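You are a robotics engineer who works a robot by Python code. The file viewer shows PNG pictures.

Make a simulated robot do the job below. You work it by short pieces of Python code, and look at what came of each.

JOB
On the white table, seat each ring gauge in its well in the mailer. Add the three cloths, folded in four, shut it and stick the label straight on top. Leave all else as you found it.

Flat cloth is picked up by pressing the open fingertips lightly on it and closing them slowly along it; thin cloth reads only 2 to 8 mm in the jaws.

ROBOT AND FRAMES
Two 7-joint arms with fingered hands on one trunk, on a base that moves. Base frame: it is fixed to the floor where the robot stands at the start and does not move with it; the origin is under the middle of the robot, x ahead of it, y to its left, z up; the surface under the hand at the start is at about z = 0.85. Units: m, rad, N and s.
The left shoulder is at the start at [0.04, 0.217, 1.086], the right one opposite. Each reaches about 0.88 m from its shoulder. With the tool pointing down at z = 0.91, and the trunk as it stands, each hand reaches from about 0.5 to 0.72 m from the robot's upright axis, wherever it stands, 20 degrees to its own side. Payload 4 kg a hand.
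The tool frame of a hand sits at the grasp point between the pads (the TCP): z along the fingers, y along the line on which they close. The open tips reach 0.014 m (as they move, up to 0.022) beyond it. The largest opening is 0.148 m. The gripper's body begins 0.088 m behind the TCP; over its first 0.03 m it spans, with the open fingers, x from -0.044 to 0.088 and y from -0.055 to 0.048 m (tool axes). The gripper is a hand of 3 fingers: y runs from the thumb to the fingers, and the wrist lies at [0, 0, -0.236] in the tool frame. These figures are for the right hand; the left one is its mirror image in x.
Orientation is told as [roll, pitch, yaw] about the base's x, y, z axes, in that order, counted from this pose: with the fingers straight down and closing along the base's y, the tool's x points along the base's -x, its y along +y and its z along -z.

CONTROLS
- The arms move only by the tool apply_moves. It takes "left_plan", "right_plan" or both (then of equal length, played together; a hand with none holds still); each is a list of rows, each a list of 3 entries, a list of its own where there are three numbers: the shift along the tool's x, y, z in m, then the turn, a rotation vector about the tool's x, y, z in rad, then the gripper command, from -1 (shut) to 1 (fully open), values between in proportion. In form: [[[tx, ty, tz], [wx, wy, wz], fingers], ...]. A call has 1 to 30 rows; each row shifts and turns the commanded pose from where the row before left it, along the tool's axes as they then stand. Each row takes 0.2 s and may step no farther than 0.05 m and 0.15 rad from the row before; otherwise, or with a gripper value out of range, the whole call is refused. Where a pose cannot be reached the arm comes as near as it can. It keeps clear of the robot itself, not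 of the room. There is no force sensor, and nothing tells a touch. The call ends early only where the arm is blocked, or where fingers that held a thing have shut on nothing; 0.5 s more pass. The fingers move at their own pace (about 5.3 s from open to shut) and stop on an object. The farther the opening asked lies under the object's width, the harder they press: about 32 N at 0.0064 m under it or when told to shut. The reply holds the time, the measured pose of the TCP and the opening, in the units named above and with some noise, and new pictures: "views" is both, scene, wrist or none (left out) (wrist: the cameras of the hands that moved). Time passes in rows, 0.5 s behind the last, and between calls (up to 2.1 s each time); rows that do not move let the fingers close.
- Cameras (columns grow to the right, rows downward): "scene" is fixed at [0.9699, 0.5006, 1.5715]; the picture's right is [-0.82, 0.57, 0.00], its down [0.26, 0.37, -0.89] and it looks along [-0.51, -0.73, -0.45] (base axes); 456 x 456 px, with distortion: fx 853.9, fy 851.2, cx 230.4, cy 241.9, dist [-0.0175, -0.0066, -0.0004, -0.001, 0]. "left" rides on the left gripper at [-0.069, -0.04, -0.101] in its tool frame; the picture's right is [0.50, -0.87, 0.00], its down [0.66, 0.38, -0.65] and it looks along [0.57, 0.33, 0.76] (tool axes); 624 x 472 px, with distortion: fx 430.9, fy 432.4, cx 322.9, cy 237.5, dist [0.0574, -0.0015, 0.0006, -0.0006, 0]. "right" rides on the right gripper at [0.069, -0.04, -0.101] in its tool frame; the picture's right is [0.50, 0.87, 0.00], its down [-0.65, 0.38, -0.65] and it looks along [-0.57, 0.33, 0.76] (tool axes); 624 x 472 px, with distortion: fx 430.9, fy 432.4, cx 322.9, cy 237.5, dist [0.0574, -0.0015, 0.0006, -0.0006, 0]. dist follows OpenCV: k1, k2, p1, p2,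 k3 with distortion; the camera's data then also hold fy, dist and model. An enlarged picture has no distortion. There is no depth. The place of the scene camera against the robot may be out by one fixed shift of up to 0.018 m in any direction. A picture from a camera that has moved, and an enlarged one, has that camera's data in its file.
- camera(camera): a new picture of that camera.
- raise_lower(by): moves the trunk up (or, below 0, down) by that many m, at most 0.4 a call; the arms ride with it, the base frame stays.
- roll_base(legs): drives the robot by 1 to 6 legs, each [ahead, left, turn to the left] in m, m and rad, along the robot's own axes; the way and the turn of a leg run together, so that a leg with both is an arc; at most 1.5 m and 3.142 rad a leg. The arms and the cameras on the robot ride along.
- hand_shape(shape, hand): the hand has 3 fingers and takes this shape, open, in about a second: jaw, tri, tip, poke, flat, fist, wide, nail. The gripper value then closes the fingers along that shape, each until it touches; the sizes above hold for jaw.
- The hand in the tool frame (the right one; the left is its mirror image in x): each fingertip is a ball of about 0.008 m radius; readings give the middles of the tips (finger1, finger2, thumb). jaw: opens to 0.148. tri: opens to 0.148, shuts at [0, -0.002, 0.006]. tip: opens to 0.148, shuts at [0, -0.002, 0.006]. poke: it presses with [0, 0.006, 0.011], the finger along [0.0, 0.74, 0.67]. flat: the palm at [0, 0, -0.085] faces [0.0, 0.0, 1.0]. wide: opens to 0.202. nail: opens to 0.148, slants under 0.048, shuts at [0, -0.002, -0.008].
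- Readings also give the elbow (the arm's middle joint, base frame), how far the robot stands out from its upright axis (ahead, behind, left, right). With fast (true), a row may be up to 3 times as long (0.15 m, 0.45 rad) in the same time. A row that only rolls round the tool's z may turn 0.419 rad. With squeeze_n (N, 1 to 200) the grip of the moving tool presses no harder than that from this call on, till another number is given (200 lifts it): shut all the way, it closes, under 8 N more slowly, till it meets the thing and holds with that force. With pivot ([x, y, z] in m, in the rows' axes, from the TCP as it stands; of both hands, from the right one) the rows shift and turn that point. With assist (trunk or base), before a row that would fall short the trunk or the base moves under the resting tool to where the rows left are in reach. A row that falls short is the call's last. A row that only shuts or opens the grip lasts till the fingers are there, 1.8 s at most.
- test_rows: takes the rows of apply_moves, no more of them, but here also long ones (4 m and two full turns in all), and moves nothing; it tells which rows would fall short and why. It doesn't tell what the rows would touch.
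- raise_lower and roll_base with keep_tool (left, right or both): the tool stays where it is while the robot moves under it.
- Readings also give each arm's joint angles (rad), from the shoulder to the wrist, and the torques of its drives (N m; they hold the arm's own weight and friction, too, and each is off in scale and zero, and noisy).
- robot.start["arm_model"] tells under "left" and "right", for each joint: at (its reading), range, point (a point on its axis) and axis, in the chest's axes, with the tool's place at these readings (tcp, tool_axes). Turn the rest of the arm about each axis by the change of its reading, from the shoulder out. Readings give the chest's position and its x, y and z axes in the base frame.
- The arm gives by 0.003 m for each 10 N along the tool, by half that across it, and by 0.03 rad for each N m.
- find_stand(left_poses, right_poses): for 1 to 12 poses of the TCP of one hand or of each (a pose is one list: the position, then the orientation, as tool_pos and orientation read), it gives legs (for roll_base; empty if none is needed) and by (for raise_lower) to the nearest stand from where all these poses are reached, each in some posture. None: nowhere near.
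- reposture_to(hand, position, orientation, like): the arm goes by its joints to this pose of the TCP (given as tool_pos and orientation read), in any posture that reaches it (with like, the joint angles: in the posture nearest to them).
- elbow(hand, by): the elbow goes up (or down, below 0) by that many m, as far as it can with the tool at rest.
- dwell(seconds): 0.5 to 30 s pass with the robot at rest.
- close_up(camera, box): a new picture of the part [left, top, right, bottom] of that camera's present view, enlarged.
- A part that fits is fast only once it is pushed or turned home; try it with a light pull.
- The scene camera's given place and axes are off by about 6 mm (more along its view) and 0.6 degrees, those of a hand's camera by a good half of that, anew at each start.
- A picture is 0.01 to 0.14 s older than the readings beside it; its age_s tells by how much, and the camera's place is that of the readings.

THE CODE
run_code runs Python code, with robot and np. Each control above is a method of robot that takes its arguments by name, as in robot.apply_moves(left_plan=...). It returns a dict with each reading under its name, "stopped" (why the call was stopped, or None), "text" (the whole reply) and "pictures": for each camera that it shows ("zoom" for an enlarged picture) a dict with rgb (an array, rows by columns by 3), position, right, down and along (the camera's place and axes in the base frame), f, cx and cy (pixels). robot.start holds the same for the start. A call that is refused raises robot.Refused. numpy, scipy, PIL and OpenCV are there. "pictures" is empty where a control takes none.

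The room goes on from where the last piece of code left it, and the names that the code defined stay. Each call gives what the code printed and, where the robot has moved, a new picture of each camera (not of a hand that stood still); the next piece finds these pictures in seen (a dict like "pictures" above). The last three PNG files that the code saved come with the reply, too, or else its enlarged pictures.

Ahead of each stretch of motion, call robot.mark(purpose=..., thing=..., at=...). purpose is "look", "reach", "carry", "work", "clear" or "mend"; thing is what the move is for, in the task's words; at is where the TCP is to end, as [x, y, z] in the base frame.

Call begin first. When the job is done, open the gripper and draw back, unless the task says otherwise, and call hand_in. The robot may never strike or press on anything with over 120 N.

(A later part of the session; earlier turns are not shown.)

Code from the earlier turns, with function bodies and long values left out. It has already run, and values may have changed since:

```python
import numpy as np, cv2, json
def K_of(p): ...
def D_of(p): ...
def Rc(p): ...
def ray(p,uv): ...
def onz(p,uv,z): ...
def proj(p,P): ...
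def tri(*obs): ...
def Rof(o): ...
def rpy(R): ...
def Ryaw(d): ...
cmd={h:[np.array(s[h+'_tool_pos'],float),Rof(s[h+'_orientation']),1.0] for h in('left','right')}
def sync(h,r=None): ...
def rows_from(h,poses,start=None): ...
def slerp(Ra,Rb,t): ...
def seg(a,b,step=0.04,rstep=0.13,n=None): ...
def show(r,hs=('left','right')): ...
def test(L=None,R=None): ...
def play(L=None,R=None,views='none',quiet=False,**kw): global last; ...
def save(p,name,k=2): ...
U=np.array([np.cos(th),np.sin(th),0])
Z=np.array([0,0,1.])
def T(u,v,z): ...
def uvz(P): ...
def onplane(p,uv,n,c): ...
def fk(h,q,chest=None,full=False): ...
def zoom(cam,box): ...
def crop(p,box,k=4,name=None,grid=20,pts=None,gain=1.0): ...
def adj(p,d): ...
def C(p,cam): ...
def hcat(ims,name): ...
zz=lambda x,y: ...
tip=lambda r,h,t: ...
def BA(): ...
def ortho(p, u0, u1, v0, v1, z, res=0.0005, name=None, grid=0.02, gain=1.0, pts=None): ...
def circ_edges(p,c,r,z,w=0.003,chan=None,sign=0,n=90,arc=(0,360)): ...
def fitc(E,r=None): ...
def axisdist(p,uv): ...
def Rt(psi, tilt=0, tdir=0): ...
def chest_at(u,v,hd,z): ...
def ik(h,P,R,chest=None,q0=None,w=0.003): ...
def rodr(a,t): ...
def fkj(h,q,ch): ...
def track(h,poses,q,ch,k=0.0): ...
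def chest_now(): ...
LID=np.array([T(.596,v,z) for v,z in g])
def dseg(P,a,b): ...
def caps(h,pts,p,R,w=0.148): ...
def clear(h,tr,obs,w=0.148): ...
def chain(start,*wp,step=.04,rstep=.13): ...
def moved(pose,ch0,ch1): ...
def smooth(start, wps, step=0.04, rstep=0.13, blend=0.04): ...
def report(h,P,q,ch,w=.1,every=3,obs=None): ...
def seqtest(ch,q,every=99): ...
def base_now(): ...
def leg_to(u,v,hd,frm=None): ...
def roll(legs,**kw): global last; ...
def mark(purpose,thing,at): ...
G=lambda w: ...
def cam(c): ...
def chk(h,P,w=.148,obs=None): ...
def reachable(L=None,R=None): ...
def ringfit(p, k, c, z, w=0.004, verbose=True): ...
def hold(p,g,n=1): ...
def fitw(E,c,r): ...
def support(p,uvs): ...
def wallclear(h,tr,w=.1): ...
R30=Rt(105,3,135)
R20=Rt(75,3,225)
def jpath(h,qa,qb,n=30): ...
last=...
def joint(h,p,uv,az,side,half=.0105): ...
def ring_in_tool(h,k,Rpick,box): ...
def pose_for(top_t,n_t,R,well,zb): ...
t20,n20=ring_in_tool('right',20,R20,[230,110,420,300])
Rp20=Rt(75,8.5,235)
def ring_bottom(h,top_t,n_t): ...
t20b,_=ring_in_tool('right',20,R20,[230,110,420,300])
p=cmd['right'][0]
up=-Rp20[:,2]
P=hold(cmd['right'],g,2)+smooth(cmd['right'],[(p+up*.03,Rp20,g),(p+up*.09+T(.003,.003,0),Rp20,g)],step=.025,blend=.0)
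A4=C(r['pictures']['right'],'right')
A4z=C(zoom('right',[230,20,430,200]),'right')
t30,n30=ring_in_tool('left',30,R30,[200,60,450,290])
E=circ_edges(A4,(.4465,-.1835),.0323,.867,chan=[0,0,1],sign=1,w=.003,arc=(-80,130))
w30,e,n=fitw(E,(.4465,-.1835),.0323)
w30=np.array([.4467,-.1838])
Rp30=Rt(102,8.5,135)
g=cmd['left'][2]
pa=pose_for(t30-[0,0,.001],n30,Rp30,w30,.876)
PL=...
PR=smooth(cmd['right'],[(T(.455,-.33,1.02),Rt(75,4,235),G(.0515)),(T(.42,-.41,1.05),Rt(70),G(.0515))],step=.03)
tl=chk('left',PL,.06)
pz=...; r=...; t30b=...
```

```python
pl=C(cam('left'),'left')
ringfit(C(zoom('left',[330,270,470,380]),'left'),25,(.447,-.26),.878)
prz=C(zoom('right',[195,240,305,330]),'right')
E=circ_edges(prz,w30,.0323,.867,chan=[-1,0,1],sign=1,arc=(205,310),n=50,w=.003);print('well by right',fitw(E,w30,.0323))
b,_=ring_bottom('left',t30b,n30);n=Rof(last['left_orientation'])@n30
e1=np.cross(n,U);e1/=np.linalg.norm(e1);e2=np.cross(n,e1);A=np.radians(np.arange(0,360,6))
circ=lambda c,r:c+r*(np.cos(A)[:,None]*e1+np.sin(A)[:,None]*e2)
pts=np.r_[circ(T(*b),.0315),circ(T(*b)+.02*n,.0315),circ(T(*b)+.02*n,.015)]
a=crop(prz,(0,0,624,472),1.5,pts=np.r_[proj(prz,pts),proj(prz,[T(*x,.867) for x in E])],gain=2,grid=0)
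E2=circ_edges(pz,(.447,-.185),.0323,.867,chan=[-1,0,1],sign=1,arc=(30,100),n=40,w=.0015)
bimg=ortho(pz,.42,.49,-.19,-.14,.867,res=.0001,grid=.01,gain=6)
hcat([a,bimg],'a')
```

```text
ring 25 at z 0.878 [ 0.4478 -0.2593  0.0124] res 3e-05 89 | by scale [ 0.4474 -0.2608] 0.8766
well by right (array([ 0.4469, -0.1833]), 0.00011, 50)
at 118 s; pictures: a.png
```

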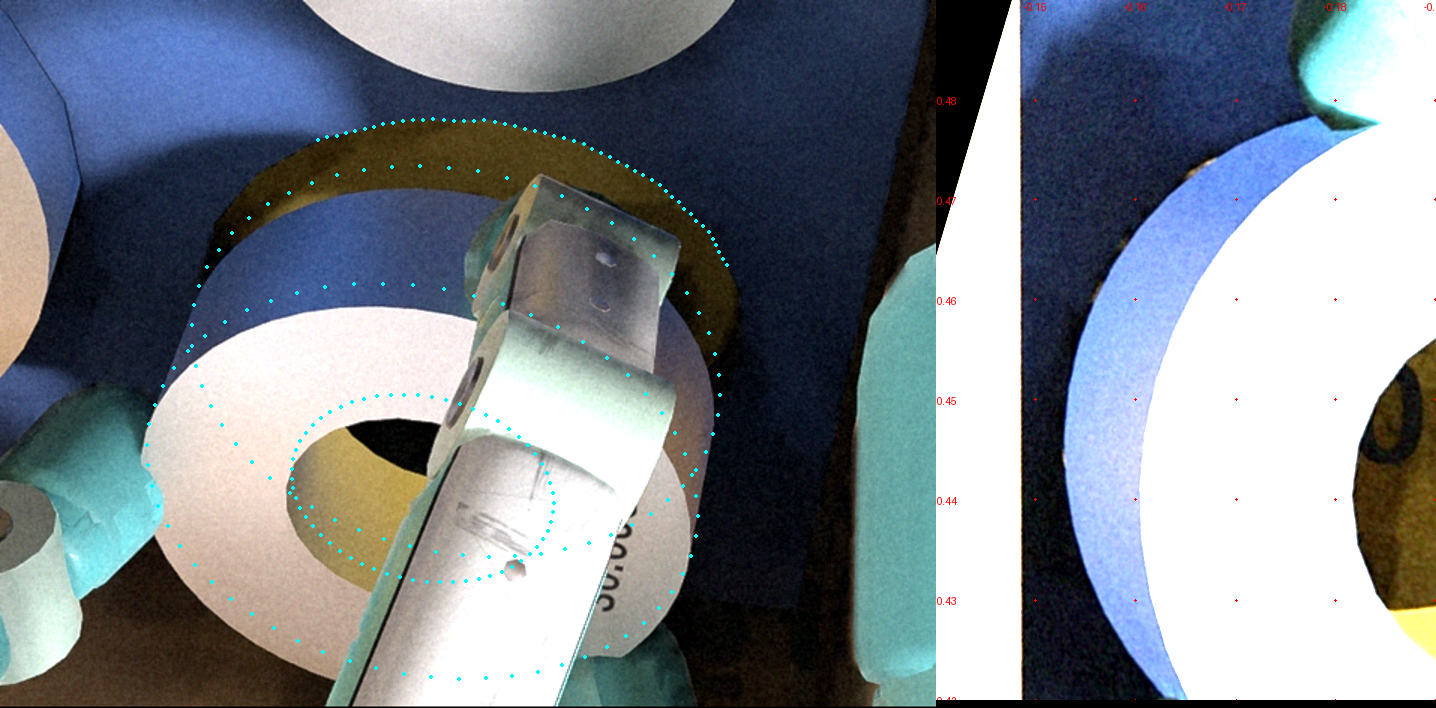

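```python
g=cmd['left'][2];n=Rp30@n30;p=cmd['left'][0]+T(-.0006,-.0037,0)
P=chain(cmd['left'],(p-n*.0035,Rp30,g),step=.003)
r=play(P);t30b,_=ring_in_tool('left',30,R30,[200,60,450,290]);print(t30b,ring_bottom('left',t30b,n30))
pz=C(zoom('left',[190,10,460,300]),'left');prz=C(zoom('right',[195,240,305,330]),'right')
hcat([crop(prz,(0,0,624,472),1.5,gain=2,grid=0),ortho(pz,.42,.49,-.19,-.14,.867,res=.0001,grid=.01,gain=6)],'a')
```

```text
t 118.6 stopped None
left [0.3556, -0.3304, 0.8935] [ 4.5 -6.9 81.4] w 0.058 err [0.0013 0.0022 0.0005] q [1.243, -0.386, -1.653, 0.922, -2.365, 1.873, 0.949]
ring 30 at z 0.8925 [ 0.4484 -0.1864  0.0149] res 4e-05 90 | by scale [ 0.4483 -0.1867] 0.8921
[ 0.0003 -0.0001  0.0014] (array([ 0.4469, -0.1854,  0.8722]), array([ 0.4465, -0.1851,  0.867 ]))
at 119 s; pictures: scene, left, a.png
```

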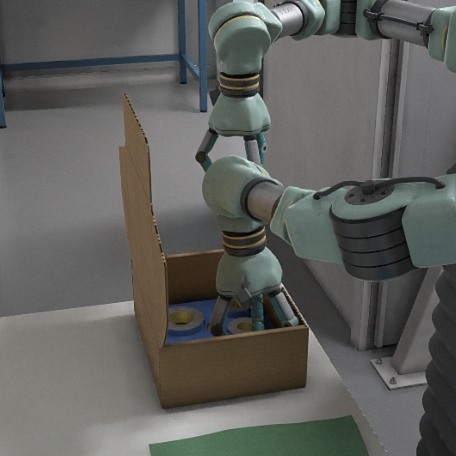

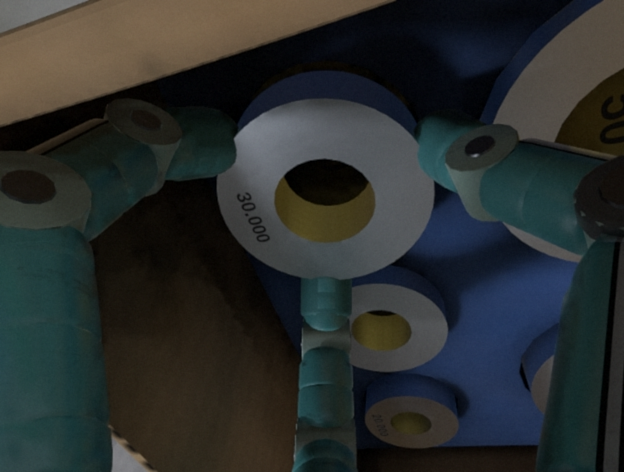

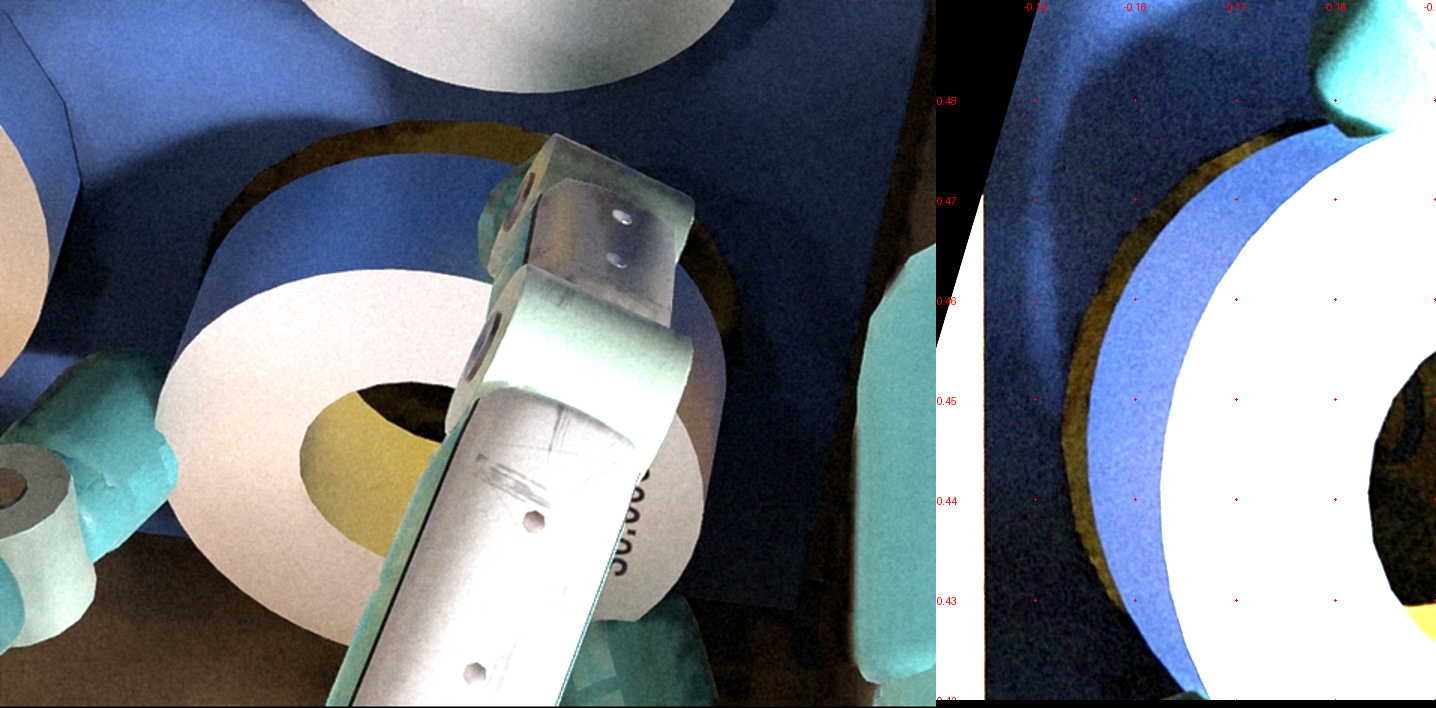

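```python
p=cmd['left'][0]+T(-.001,-.0002,0)
P=chain(cmd['left'],(p-n*.002,Rp30,g),(p-n*.0098,Rp30,g),step=.004)
r=play(P);t30b,_=ring_in_tool('left',30,R30,[200,60,450,290]);print(t30b,ring_bottom('left',t30b,n30))
prz=C(zoom('right',[195,240,305,330]),'right')
```

```text
t 119.8 stopped None
left [0.3542, -0.3297, 0.8839] [ 4.5 -6.9 81.3] w 0.058 err [0.0013 0.0019 0.0006] q [1.223, -0.387, -1.66, 0.909, -2.37, 1.855, 0.951]
ring 30 at z 0.8829 [ 0.4469 -0.1862  0.0149] res 4e-05 90 | by scale [ 0.4468 -0.1865] 0.8825
[ 0.0002 -0.0002  0.0014] (array([ 0.4454, -0.1851,  0.8626]), array([ 0.4457, -0.1854,  0.867 ]))
at 120 s; pictures: scene, left, 153_zoom.png, 154_zoom.png
```

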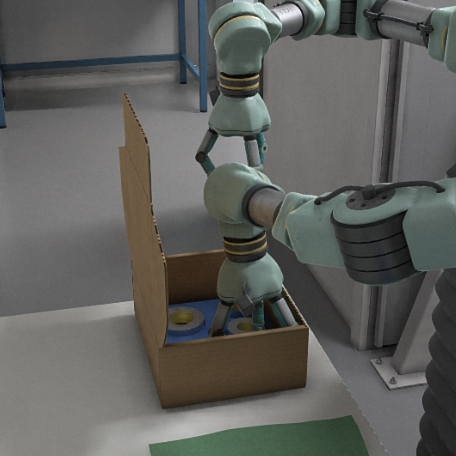

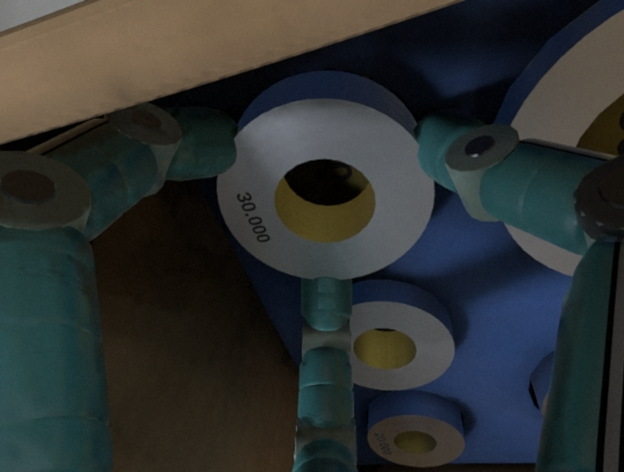

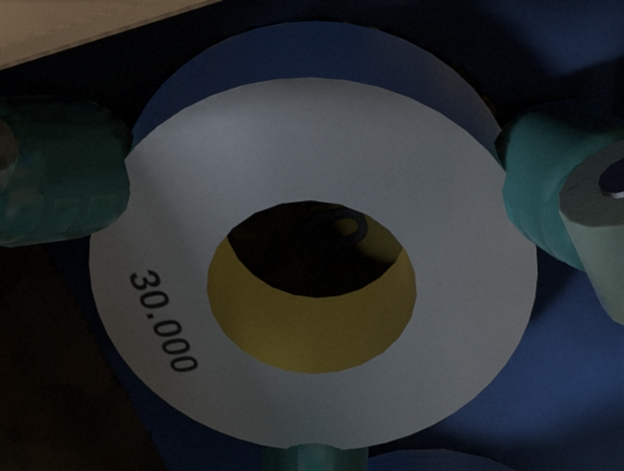

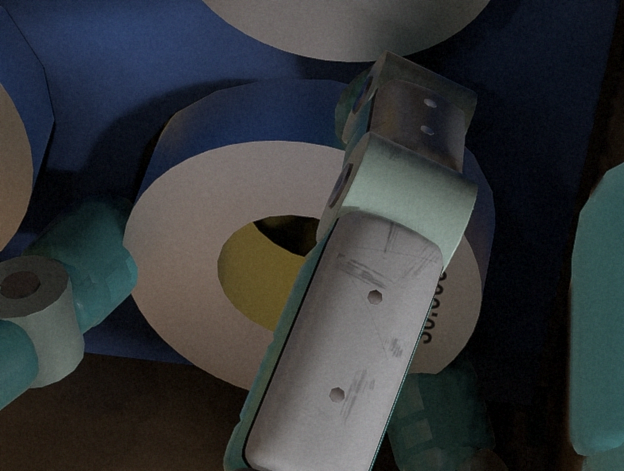

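```python
mark('clear','ring gauge 30',T(.46,-.19,.985))
g=G(.069);p=cmd['left'][0]
P=hold(cmd['left'],g,2)+smooth(cmd['left'],[(p+T(.002,-.001,.025),Rp30,g),(p+T(.01,-.002,.10),Rp30,g)],step=.025,blend=.0)
r=play(P,views='wrist');A5=C(r['pictures']['left'],'left');A5z=C(zoom('left',[210,0,450,190]),'left');ringfit(A5z,30,(.4457,-.185),.878)
for k,c in[(25,(.4475,-.259)),(20,(.447,-.325)),(50,(.537,-.197)),(40,(.538,-.307))]:
    try: ringfit(A5,k,c,.878,w=.002)
    except Exception as ex: print(k,ex)
sz=C(zoom('scene',[150,270,290,350]),'scene')
```

```text
t 122.4 stopped None
left [0.3621, -0.3343, 0.9842] [ 4.5 -6.9 81.3] w 0.0693 err [0.0005 0.0026 0.0009] q [1.429, -0.367, -1.602, 1.014, -2.276, 2.0, 0.935]
ring 30 at z 0.878 [ 0.4453 -0.1844  0.0148] res 3e-05 90 | by scale [ 0.4448 -0.1851] 0.8755
ring 25 at z 0.878 [ 0.4473 -0.2592  0.0122] res 7e-05 90 | by scale [ 0.4464 -0.2621] 0.8733
ring 20 at z 0.878 [ 0.4462 -0.3269  0.0101] res 0.00012 70 | by scale [ 0.4465 -0.3253] 0.8796
ring 50 at z 0.878 [ 0.536  -0.1972  0.0243] res 0.00017 64 | by scale [ 0.5373 -0.1992] 0.8721
ring 40 at z 0.878 [ 0.5381 -0.3066  0.0204] res 0.00017 60 | by scale [ 0.5371 -0.3027] 0.8826
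at 122 s; pictures: scene, left, 157_zoom.png, 158_zoom.png
```

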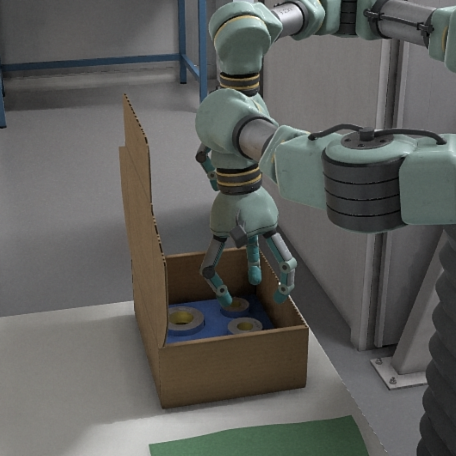

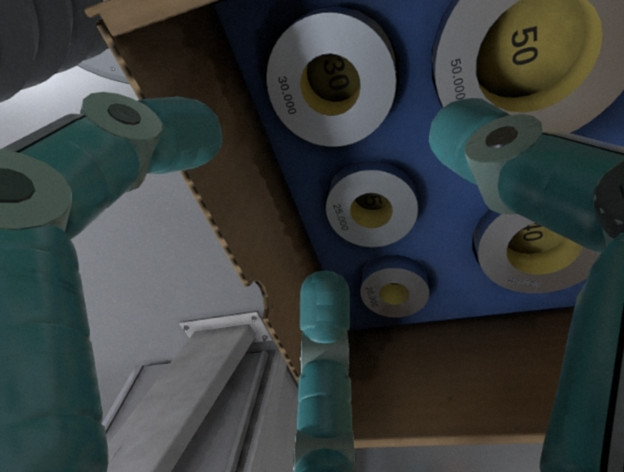

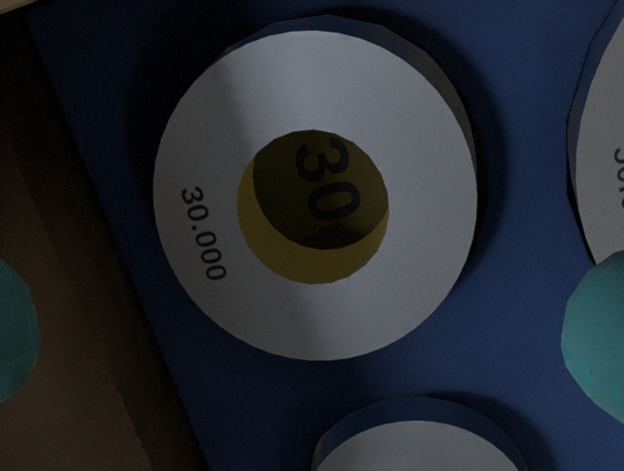

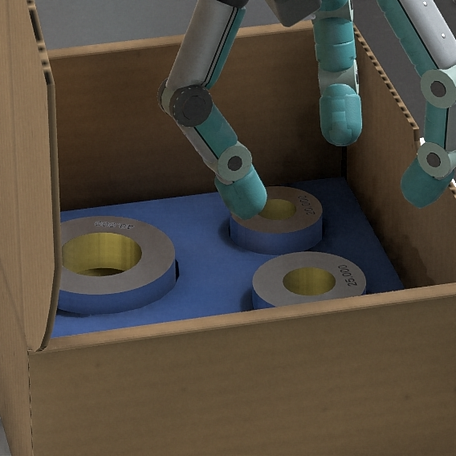

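```python
def caps(h,pts,p,R,w=0.148):
    sx=1 if h=='right' else -1;tl=lambda x,y,z:p+R@np.array([x*sx,y,z]);r=w/2+.008
    rp=np.interp(r,[.008,.0265,.0355,.047,.082],[.043,.0547,.058,.063,.07])
    c=[('upper',pts[1],pts[3],.055),('elbow',pts[3],pts[3],.07),('fore1',pts[3],pts[4],.055),('fore',pts[4],pts[5],.036),('wrist',pts[5],pts[5],.053),('neck',pts[5],tl(0,0,-.11),.035),('palm',tl(0,0,-.10),tl(0,0,-.10),.048),('cam',tl(.04,-.02,-.115),tl(.075,-.043,-.108),.02)]
    for a in(30,150,270):
        ca,sa=np.cos(np.radians(a)),np.sin(np.radians(a));k=tl(rp*ca,rp*sa,-.045)
        c+=[('prox',tl(.037*ca,.037*sa,-.085),k,.011),('fing',k,tl(r*ca,r*sa,.006),.0095)]
    return c
def segseg(a,b,c,d):
    P=a+np.linspace(0,1,9)[:,None]*(b-a);return dseg(P,c,d)
wof=lambda g:(g+1)*.074
def pairclear(tl,tr,PL,PR):
    best=(9,)
    for i in range(max(len(tl),len(tr))):
        a=tl[min(i,len(tl)-1)];b=tr[min(i,len(tr)-1)]
        A=caps('left',*a[2:],wof(PL[min(i,len(PL)-1)][2]));B=caps('right',*b[2:],wof(PR[min(i,len(PR)-1)][2]))
        for n1,a1,b1,r1 in A:
            for n2,a2,b2,r2 in B:
                if np.linalg.norm(a1-a2)>.6:continue
                d=segseg(a1,b1,a2,b2)-r1-r2
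                if d<best[0]:best=(round(float(d),3),n1,n2,i)
    return best
BOXW=np.array([T(u,v,z) for z in(.95,.935,.92,.905,.89) for u,v in [(uu,vv) for uu in np.arange(.396,.6,.005) for vv in(-.131,-.122,-.371,-.38)]+[(uu,vv) for vv in np.arange(-.38,-.12,.005) for uu in(.397,.597)]])
OBST=np.r_[LID,BOXW]
def both(PL,PR,ch=None,qL=None,qR=None,obs=None):
    ch=ch or chest_now();obs=OBST if obs is None else obs;out=[]
    for h,P,q in(('left',PL,qL),('right',PR,qR)):
        tr=track(h,P,last[h+'_joint angles'] if q is None else q,ch);out.append(tr)
        cl=min((clear(h,[t],obs,wof(p[2]))[:2]+(i,) for i,(t,p) in enumerate(zip(tr,P))))
        print(h,'rows',len(P),'err',round(max(x[1] for x in tr),4),'box',cl,'wall',wallclear(h,tr),'q',tr[-1][0].round(2),'elb',uvz(tr[-1][2][3]).round(2))
    print('pair',pairclear(*out,PL,PR));return out
g=G(.042)
PL=smooth(cmd['left'],[(T(.48,-.05,1.02),Rt(96),g),(T(.53,.09,1.0),Rt(90),g),(T(.624,.107,.96),Rt(90),g),(T(.624,.107,.90),Rt(90),g)],step=.035)
PR=smooth(cmd['right'],[(T(.40,-.25,1.04),Rt(55),g),(T(.385,-.05,1.0),Rt(40),g),(T(.382,.114,.96),Rt(30),g),(T(.382,.114,.90),Rt(30),g)],step=.035)
tl,tr=both(PL,PR);print(reachable(PL,PR))
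```

```text
left rows 15 err 0.0 box (0.029, 'fing', 1) wall (0.215, 'prox', 14) q [ 1.32  0.28 -1.6   1.08 -2.23  1.64  0.34] elb [0.42 0.29 1.2 ]
right rows 20 err 0.0 box (0.045, 'fing', 10) wall (0.423, 'elbow', 14) q [ 1.15 -0.06 -1.61  1.68 -2.63  1.96  2.14] elb [ 0.4  -0.16  1.14]
pair (0.058, 'elbow', 'wrist', 18)
True
at 122 s; pictures: scene
```

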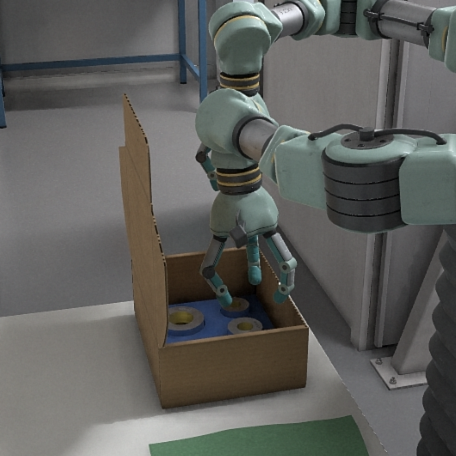

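```python
mark('reach','green cloth',T(.624,.107,.864))
r=play(PL,PR,views='both');pl=C(r['pictures']['left'],'left');pr=C(r['pictures']['right'],'right')
print(uvz(r['left_tool_pos']),uvz(r['right_tool_pos']),r['left_fingertips'],r['right_fingertips'])
hcat([ortho(pl,.33,.68,-.08,.3,.852,res=.0005,gain=1.3),ortho(pr,.33,.68,-.08,.3,.852,res=.0005,gain=1.3)],'a')
```

```text
t 127.9 stopped None
left [0.6229, -0.1134, 0.8994] [-0.1  0.3 69.9] w 0.0418 err [ 0.0005  0.0027 -0.0006] q [1.312, 0.295, -1.581, 1.122, -2.257, 1.651, 0.358]
right [0.3983, -0.0245, 0.8993] [-0.1  0.1  9.7] w 0.042 err [ 0.0005  0.0011 -0.0007] q [1.197, -0.061, -1.656, 1.696, -2.562, 1.899, 2.208]
[0.6236 0.1097 0.8994] [0.3821 0.1152 0.8993] [[-0.025, 0.0148, 0.0059], [0.025, 0.0143, 0.0059], [0.0002, -0.0294, 0.0063]] [[0.025, 0.0144, 0.0053], [-0.025, 0.014, 0.0059], [0.0001, -0.0287, 0.0061]]
at 128 s; pictures: scene, right, left, a.png
```

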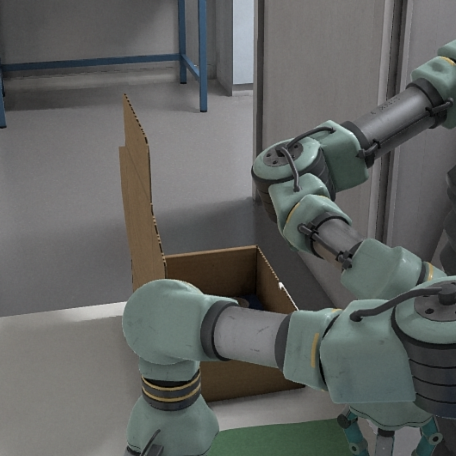

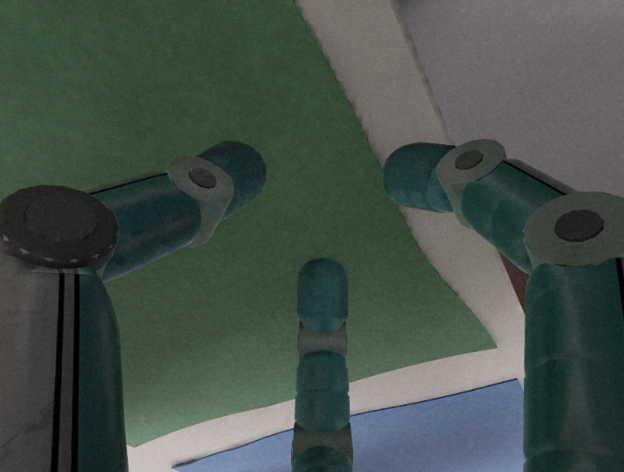

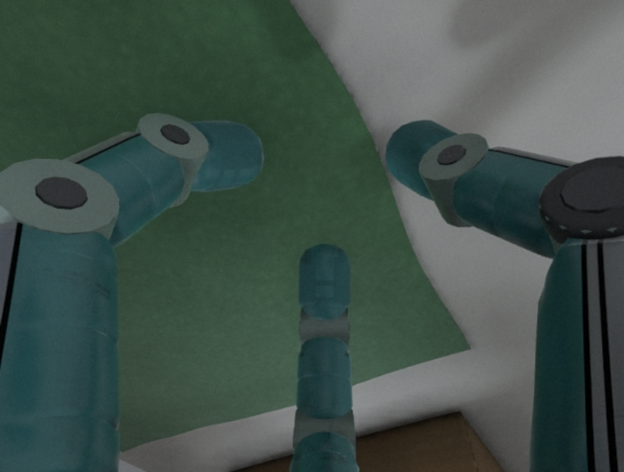

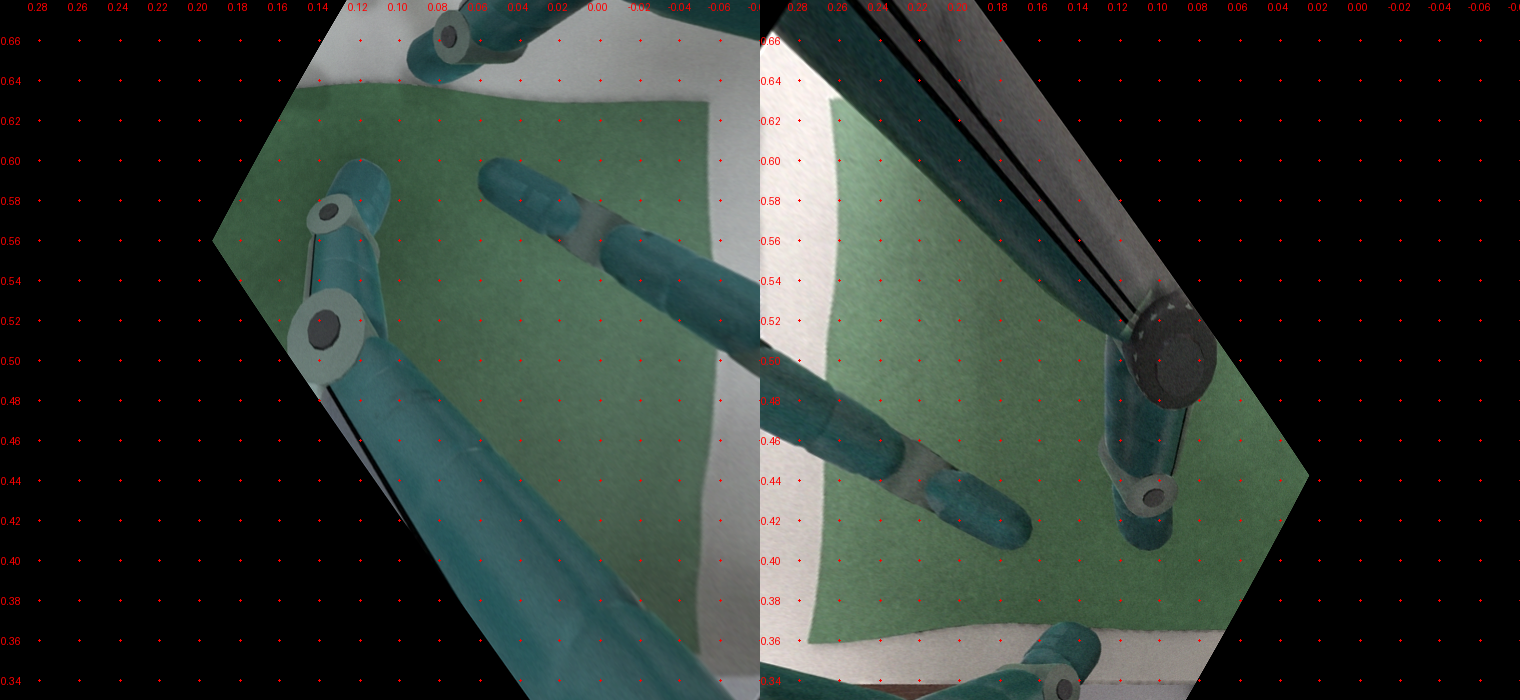

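```python
def pinch_rows(p,R,inward,w0=.042,shift=.008,ws=(.036,.030,.024,.018,.012)):
    out=[]
    for w in ws: out+=[(p+inward*shift*(w0-w)/w0,R,G(w))]*1+[(p+inward*shift*(w0-w+.003)/w0,R,G(w))]
    out+=[(p+inward*shift,R,-1.0)]*3
    return out
g=G(.042)
pL=T(.624,.104,.863);pR=T(.381,.113,.863)
PL=chain(cmd['left'],(pL+.008*Z,Rt(90),g),step=.015)+[(pL+.003*Z,Rt(90),g),(pL,Rt(90),g)]
PR=chain(cmd['right'],(pR+.008*Z,Rt(30),g),step=.015)+[(pR+.003*Z,Rt(30),g),(pR,Rt(30),g)]
r=play(PL,PR);print(r['left_fingertips'],r['right_fingertips'])
r=play(pinch_rows(pL,Rt(90),-U),pinch_rows(pR,Rt(30),U),views='wrist');print(r['left_fingertips'],r['right_fingertips'])
a=zoom('left',[200,110,450,300]);b=zoom('right',[200,120,450,310]);hcat([crop(x,(0,0,624,472),1.3,grid=0,gain=1.8) for x in(a,b)],'a')
```

```text
t 129.1 stopped None
left [0.6222, -0.1165, 0.8654] [-0.1  0.3 69.9] w 0.042 err [0.0009 0.0024 0.0024] q [1.255, 0.257, -1.58, 1.035, -2.264, 1.592, 0.342]
right [0.3972, -0.0245, 0.8654] [-0.1 -0.1  9.7] w 0.0423 err [0.0007 0.0017 0.0024] q [1.168, -0.065, -1.726, 1.644, -2.548, 1.791, 2.244]
[[-0.025, 0.0148, 0.0059], [0.025, 0.0143, 0.0059], [0.0002, -0.0294, 0.0063]] [[0.025, 0.0144, 0.0053], [-0.025, 0.014, 0.0059], [0.0001, -0.0287, 0.0061]]
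STOPPED t: 130.3
left_tool_pos: [0.6206, -0.1156, 0.863]
left_orientation: [-0.002, 0.005, 1.22]
left_grip_width: 0.0261
left_shape: jaw
left_fingertips: [[-0.0145, 0.008, 0.0027], [0.013, 0.0065, 0.0034], [-0.0004, -0.0169, 0.0038]]
left_joint angles: [1.251, 0.262, -1.581, 1.049, -2.267, 1.587, 0.351]
left_joint torques: [12.76, 0.95, 4.61, 0.62, -0.05, -0.13, 0.0]
left_elbow: [0.485, 0.123, 1.173]
right_tool_pos: [0.3989, -0.0249, 0.8648]
right_orientation: [0.0, 0.0, 0.171]
right_grip_width: 0.0362
right_shape: jaw
right_fingertips: [[0.0216, 0.0113, 0.0056], [-0.0196, 0.011, 0.0051], [-0.0002, -0.0251, 0.0053]]
right_joint angles: [1.168, -0.065, -1.724, 1.637, -2.543, 1.789, 2.238]
right_joint torques: [15.63, -0.59, 4.64, 3.36, -0.17, -0.22, -0.42]
right_elbow: [0.318, -0.29, 1.14]
left joints allow a turn about the tool's z of: [3.316, -2.967]
right joints allow a turn about the tool's z of: [1.047, -5.585]
trunk travel left (down, up): [-0.456, 0.05]
robot x, y, heading: [0.0282, -0.0048, -0.356]
stands out: [0.66, 0.28, 0.35, 0.28]
chest position: [0.0333, -0.0081, 1.2854]
chest axes: [[0.9365, -0.3508, -0.0044], [0.3508, 0.9365, -0.0007], [0.0043, -0.0009, 1.0]]
stopped in row 2 (right hand): the held thing left the tool; the commanded pose is now the measured one
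t 130.3 stopped stopped in row 2 (right hand): the held thing left the tool; the commanded pose is now the measured one
left [0.6206, -0.1156, 0.863] [-0.1  0.3 69.9] w 0.0261 err [0. 0. 0.] q [1.251, 0.262, -1.581, 1.049, -2.267, 1.587, 0.351]
right [0.3989, -0.0249, 0.8648] [0.  0.  9.8] w 0.0362 err [0. 0. 0.] q [1.168, -0.065, -1.724, 1.637, -2.543, 1.789, 2.238]
[[-0.0145, 0.008, 0.0027], [0.013, 0.0065, 0.0034], [-0.0004, -0.0169, 0.0038]] [[0.0216, 0.0113, 0.0056], [-0.0196, 0.011, 0.0051], [-0.0002, -0.0251, 0.0053]]
at 130 s; pictures: scene, right, left, a.png
```

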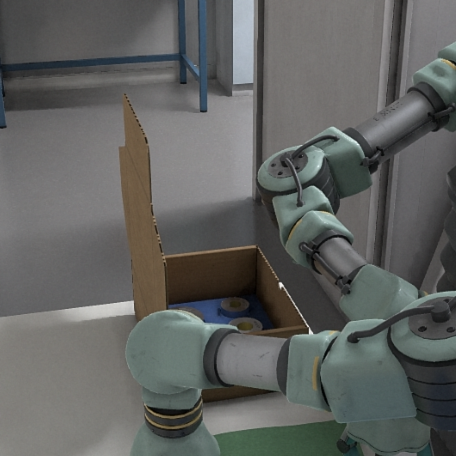

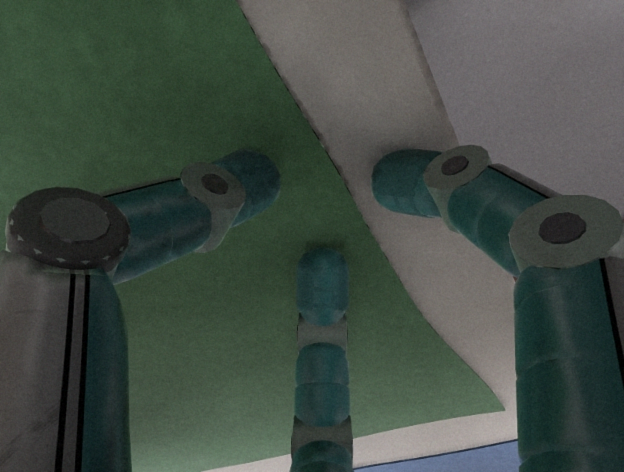

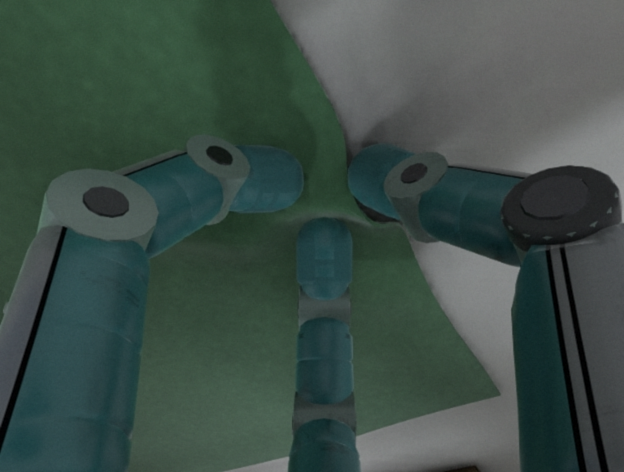

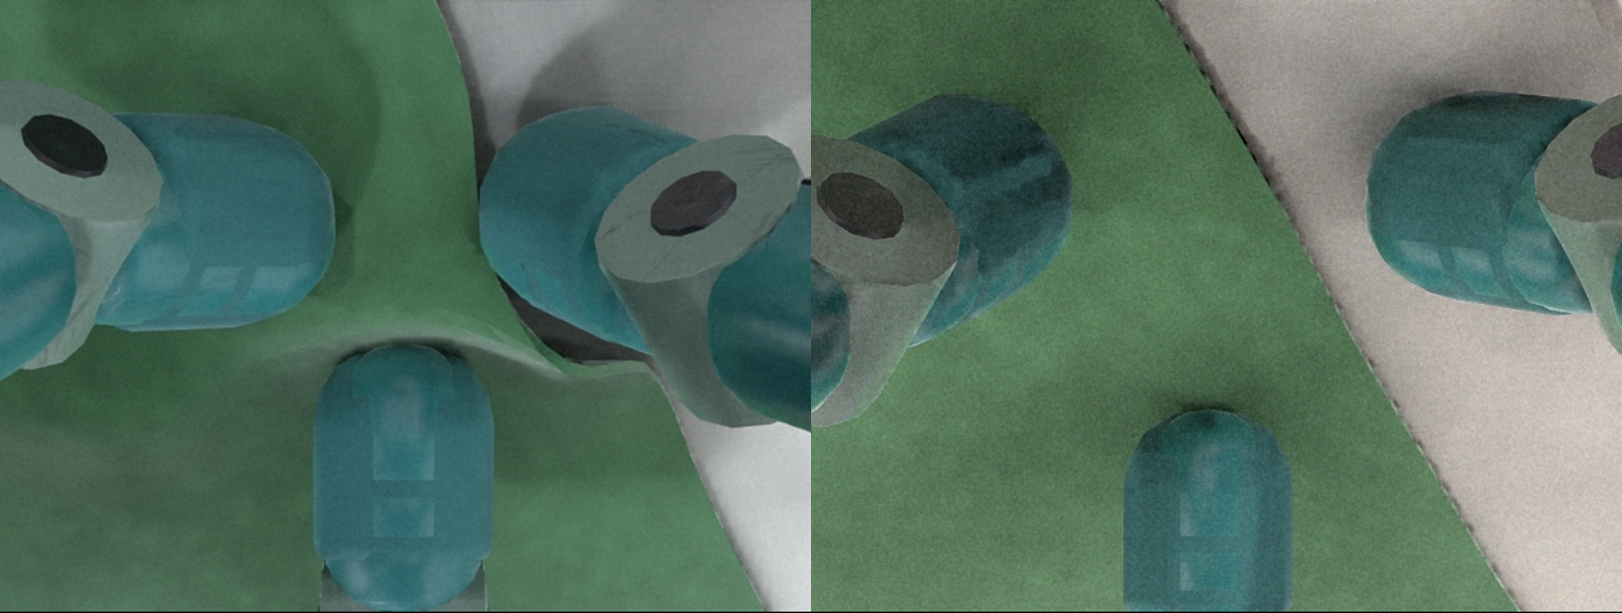

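```python
pL=cmd['left'][0].copy();pL[2]=.8615;pR=cmd['right'][0].copy();pR[2]=.862
PL=[(pL-U*.001*k,Rt(90),-1.0) for k in(0,1,2,3,3,3,3,3)]
PR=[(pR+U*.001*k,Rt(30),-1.0) for k in(0,0,1,2,3,4,4,4)]
r=play(PL,PR,views='wrist');print(r['left_fingertips'],r['right_fingertips'])
a=zoom('left',[200,110,450,300]);b=zoom('right',[200,120,450,310]);hcat([crop(x,(0,0,624,472),1.3,grid=0,gain=1.8) for x in(a,b)],'a')
```

```text
t 132.6 stopped None
left [0.6169, -0.1153, 0.8629] [-0.2  0.3 69.8] w 0.02 err [-0.0009 -0.0007  0.0014] q [1.248, 0.265, -1.581, 1.059, -2.271, 1.587, 0.36]
right [0.4005, -0.0241, 0.8666] [ 0.3  0.3 10. ] w 0.0038 err [-0.0022  0.0022  0.0046] q [1.169, -0.066, -1.717, 1.621, -2.529, 1.784, 2.22]
[[-0.0074, 0.0017, 0.0012], [0.0074, 0.0037, 0.0008], [-0.0003, -0.009, 0.001]] [[0.0061, 0.0028, 0.0082], [-0.0096, 0.0037, 0.0054], [0.0003, -0.0146, 0.0059]]
at 134 s; pictures: scene, right, left, a.png
```

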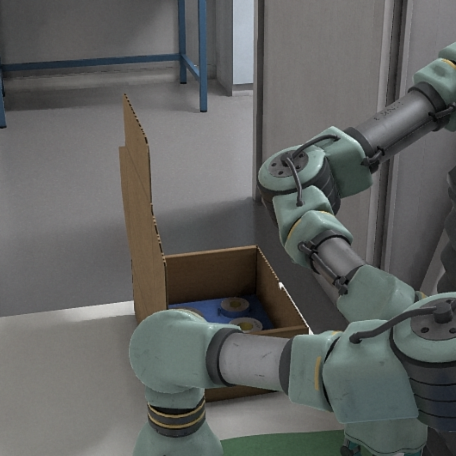

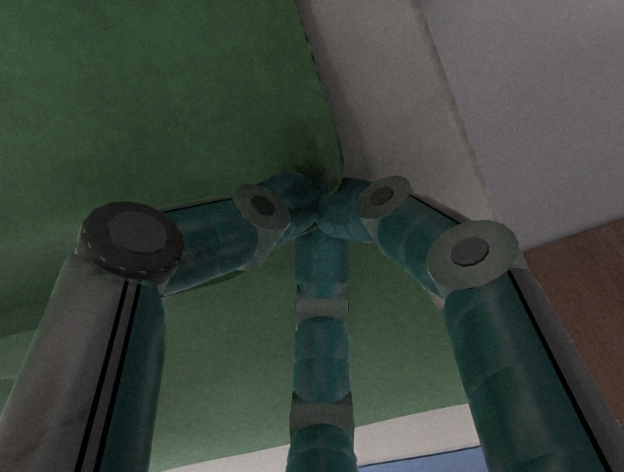

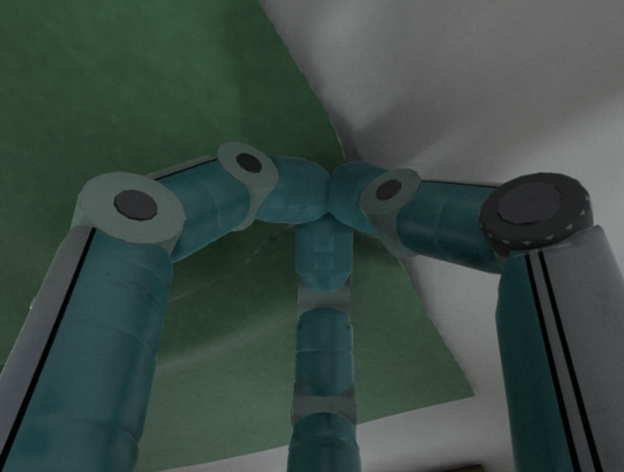

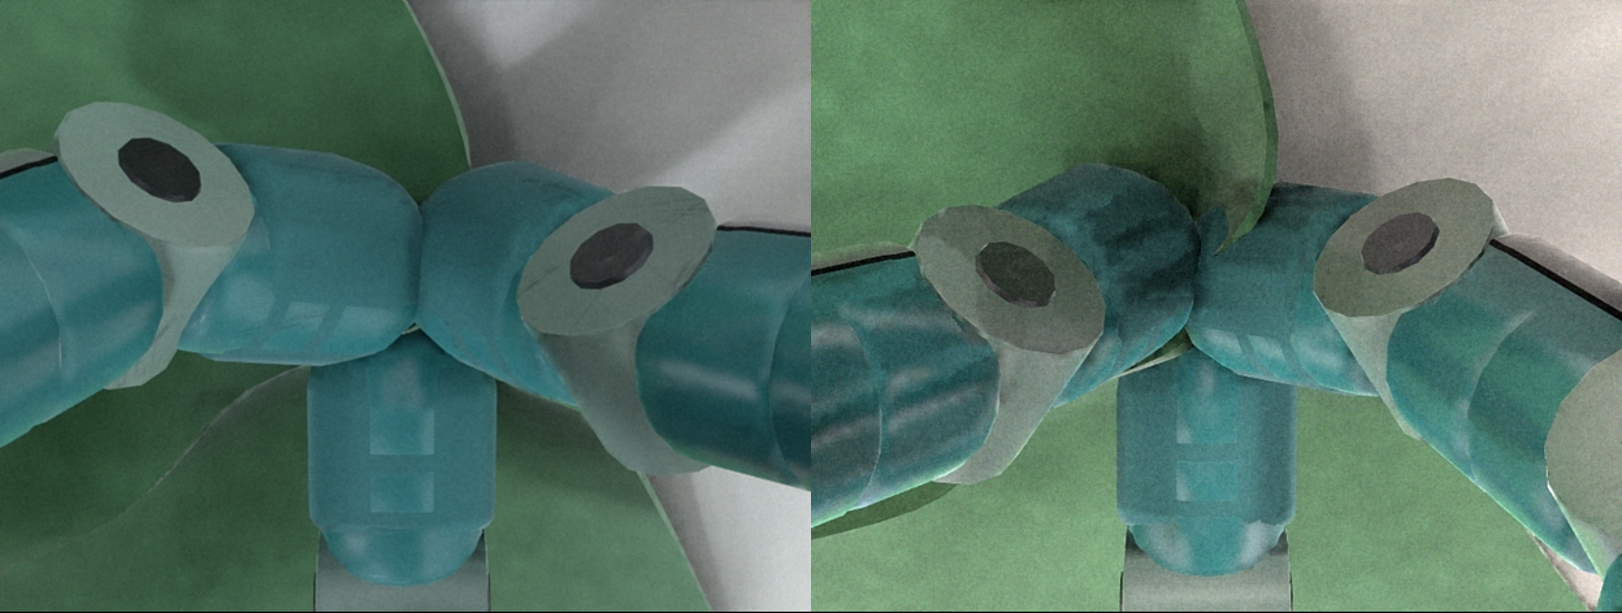

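```python
mark('work','green cloth',T(.62,.19,1.04))
pL=cmd['left'][0];pR=cmd['right'][0]
PL=[(pL+Z*z,Rt(90),-1.0) for z in(.004,.01,.02,.03,.04)];PR=[(pR+Z*z,Rt(30),-1.0) for z in(.004,.01,.02,.03,.04)]
r=play(PL,PR,views='both');print(r['left_fingertips'],r['right_fingertips'])
```

```text
t 135.6 stopped None
left [0.618, -0.1145, 0.9011] [-0.1  0.3 69.9] w 0.0194 err [ 0.0002  0.0001 -0.0004] q [1.318, 0.3, -1.588, 1.15, -2.257, 1.655, 0.379]
right [0.4026, -0.0263, 0.9005] [-0.1  0.1  9.8] w 0.0058 err [-0.0001 -0.     -0.0015] q [1.234, -0.063, -1.688, 1.684, -2.501, 1.841, 2.236]
[[-0.0079, 0.0016, 0.0], [0.0074, 0.0037, 0.0008], [0.0001, -0.0093, 0.0025]] [[0.0042, 0.0024, 0.0058], [-0.0093, 0.0037, 0.0056], [-0.0006, -0.0116, 0.0042]]
at 137 s; pictures: scene, right, left
```

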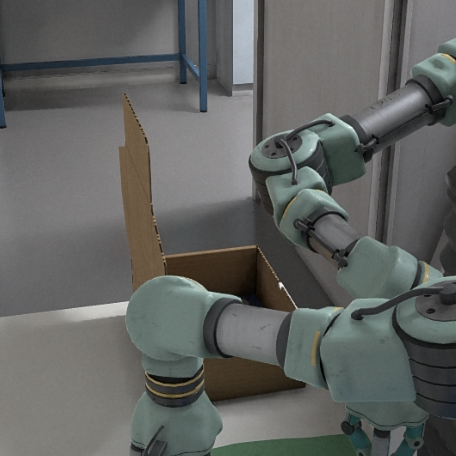

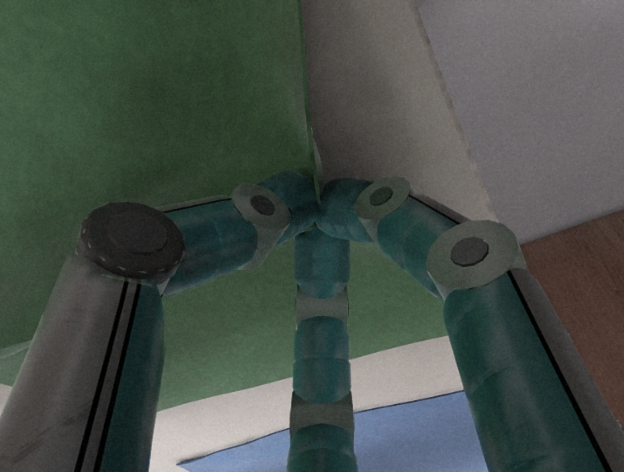

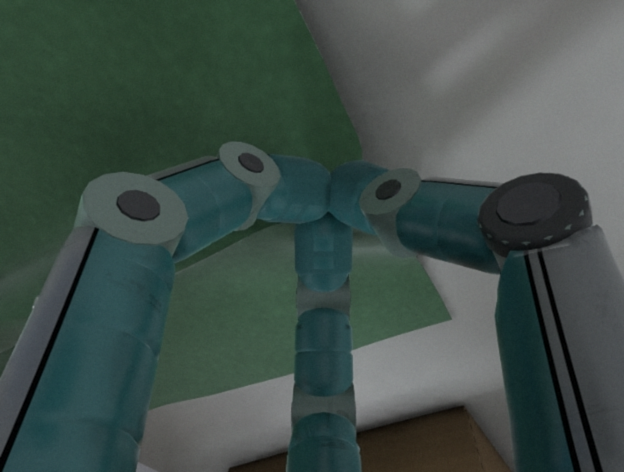

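```python
a=uvz(cmd['left'][0]);b=uvz(cmd['right'][0]);print(a,b)
PL=smooth(cmd['left'],[(T(a[0]+.003,.12,.98),Rt(90),-1),(T(a[0]+.004,.205,1.04),Rt(90),-1)],step=.02)
PR=smooth(cmd['right'],[(T(b[0],.12,.98),Rt(30),-1),(T(b[0],.205,1.04),Rt(30),-1)],step=.02)
both(PL,PR)
if reachable(PL,PR):
    r=play(PL,PR,views='both')
```

```text
[0.6192 0.1069 0.9015] [0.3868 0.115  0.902 ]
left rows 11 err 0.0 box (0.108, 'wrist', 0) wall (0.216, 'prox', 10) q [ 1.57  0.52 -1.61  1.29 -2.16  1.87  0.18] elb [0.4  0.38 1.28]
right rows 11 err 0.0 box (0.103, 'elbow', 4) wall (0.422, 'elbow', 5) q [ 1.49 -0.31 -1.52  1.46 -2.32  2.    2.14] elb [ 0.41 -0.07  1.26]
pair (0.042, 'upper', 'wrist', 10)
t 142.8 stopped None
left [0.6553, -0.0237, 1.0391] [ 0.2  0.  69.8] w 0.0194 err [-0.0003  0.0002 -0.0009] q [1.583, 0.532, -1.618, 1.316, -2.143, 1.859, 0.197]
right [0.4344, 0.0583, 1.0378] [-0.1  0.2  9.8] w 0.0058 err [ 0.0005  0.0002 -0.0022] q [1.496, -0.312, -1.525, 1.463, -2.314, 1.998, 2.15]
at 144 s; pictures: scene, right, left
```

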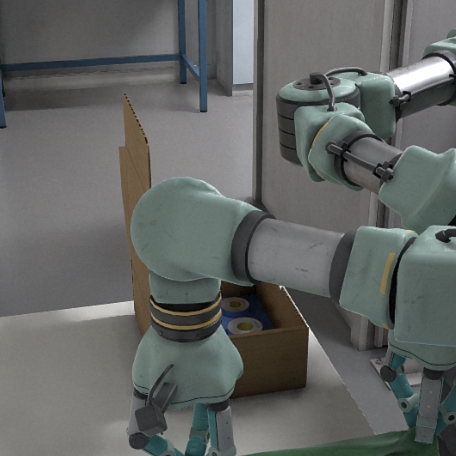

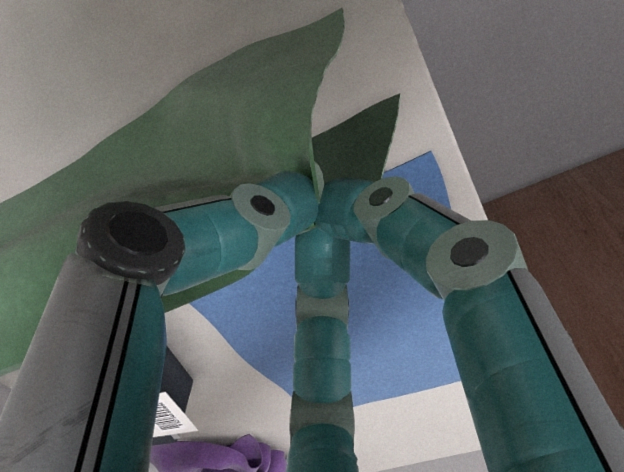

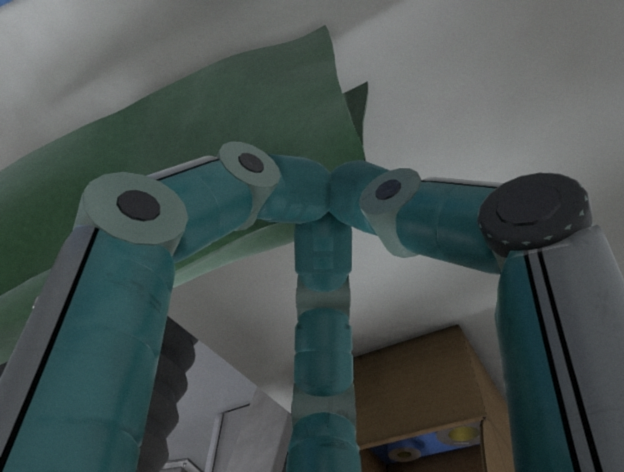

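```python
a=uvz(cmd['left'][0]);b=uvz(cmd['right'][0])
way=[(.16,1.008),(.10,.962),(.052,.908),(.026,.874)]
PL=smooth(cmd['left'],[(T(a[0],v,z),Rt(90),-1) for v,z in way],step=.016,blend=.02)
PR=smooth(cmd['right'],[(T(b[0],v,z+.003),Rt(30),-1) for v,z in way],step=.016,blend=.02)
both(PL,PR);mark('work','green cloth',PL[-1][0])
if reachable(PL,PR):
    r=play(PL,PR,views='both');pl=C(r['pictures']['left'],'left');pr=C(r['pictures']['right'],'right')
    hcat([ortho(pl,.33,.68,-.08,.3,.854,res=.0005,gain=1.3),ortho(pr,.33,.68,-.08,.3,.854,res=.0005,gain=1.3)],'a')
```

```text
left rows 18 err 0.0 box (0.024, 'wrist', 17) wall (0.216, 'prox', 17) q [ 1.28  0.04 -1.61  0.85 -2.25  1.61  0.36] elb [0.42 0.21 1.18]
right rows 18 err 0.0 box (0.077, 'cam', 17) wall (0.419, 'elbow', 7) q [ 1.2   0.19 -1.73  1.89 -2.54  1.78  2.24] elb [ 0.41 -0.25  1.15]
pair (0.046, 'upper', 'wrist', 0)
t 150.0 stopped None
left [0.5932, -0.1916, 0.8738] [ 0.2 -0.1 69.8] w 0.0194 err [-0.0003  0.0002 -0.0002] q [1.286, 0.065, -1.621, 0.895, -2.232, 1.6, 0.391]
right [0.3722, -0.1095, 0.8752] [0.  0.1 9.8] w 0.0058 err [ 0.0004  0.0003 -0.0018] q [1.208, 0.173, -1.737, 1.888, -2.543, 1.784, 2.251]
at 150 s; pictures: scene, right, left, a.png
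```

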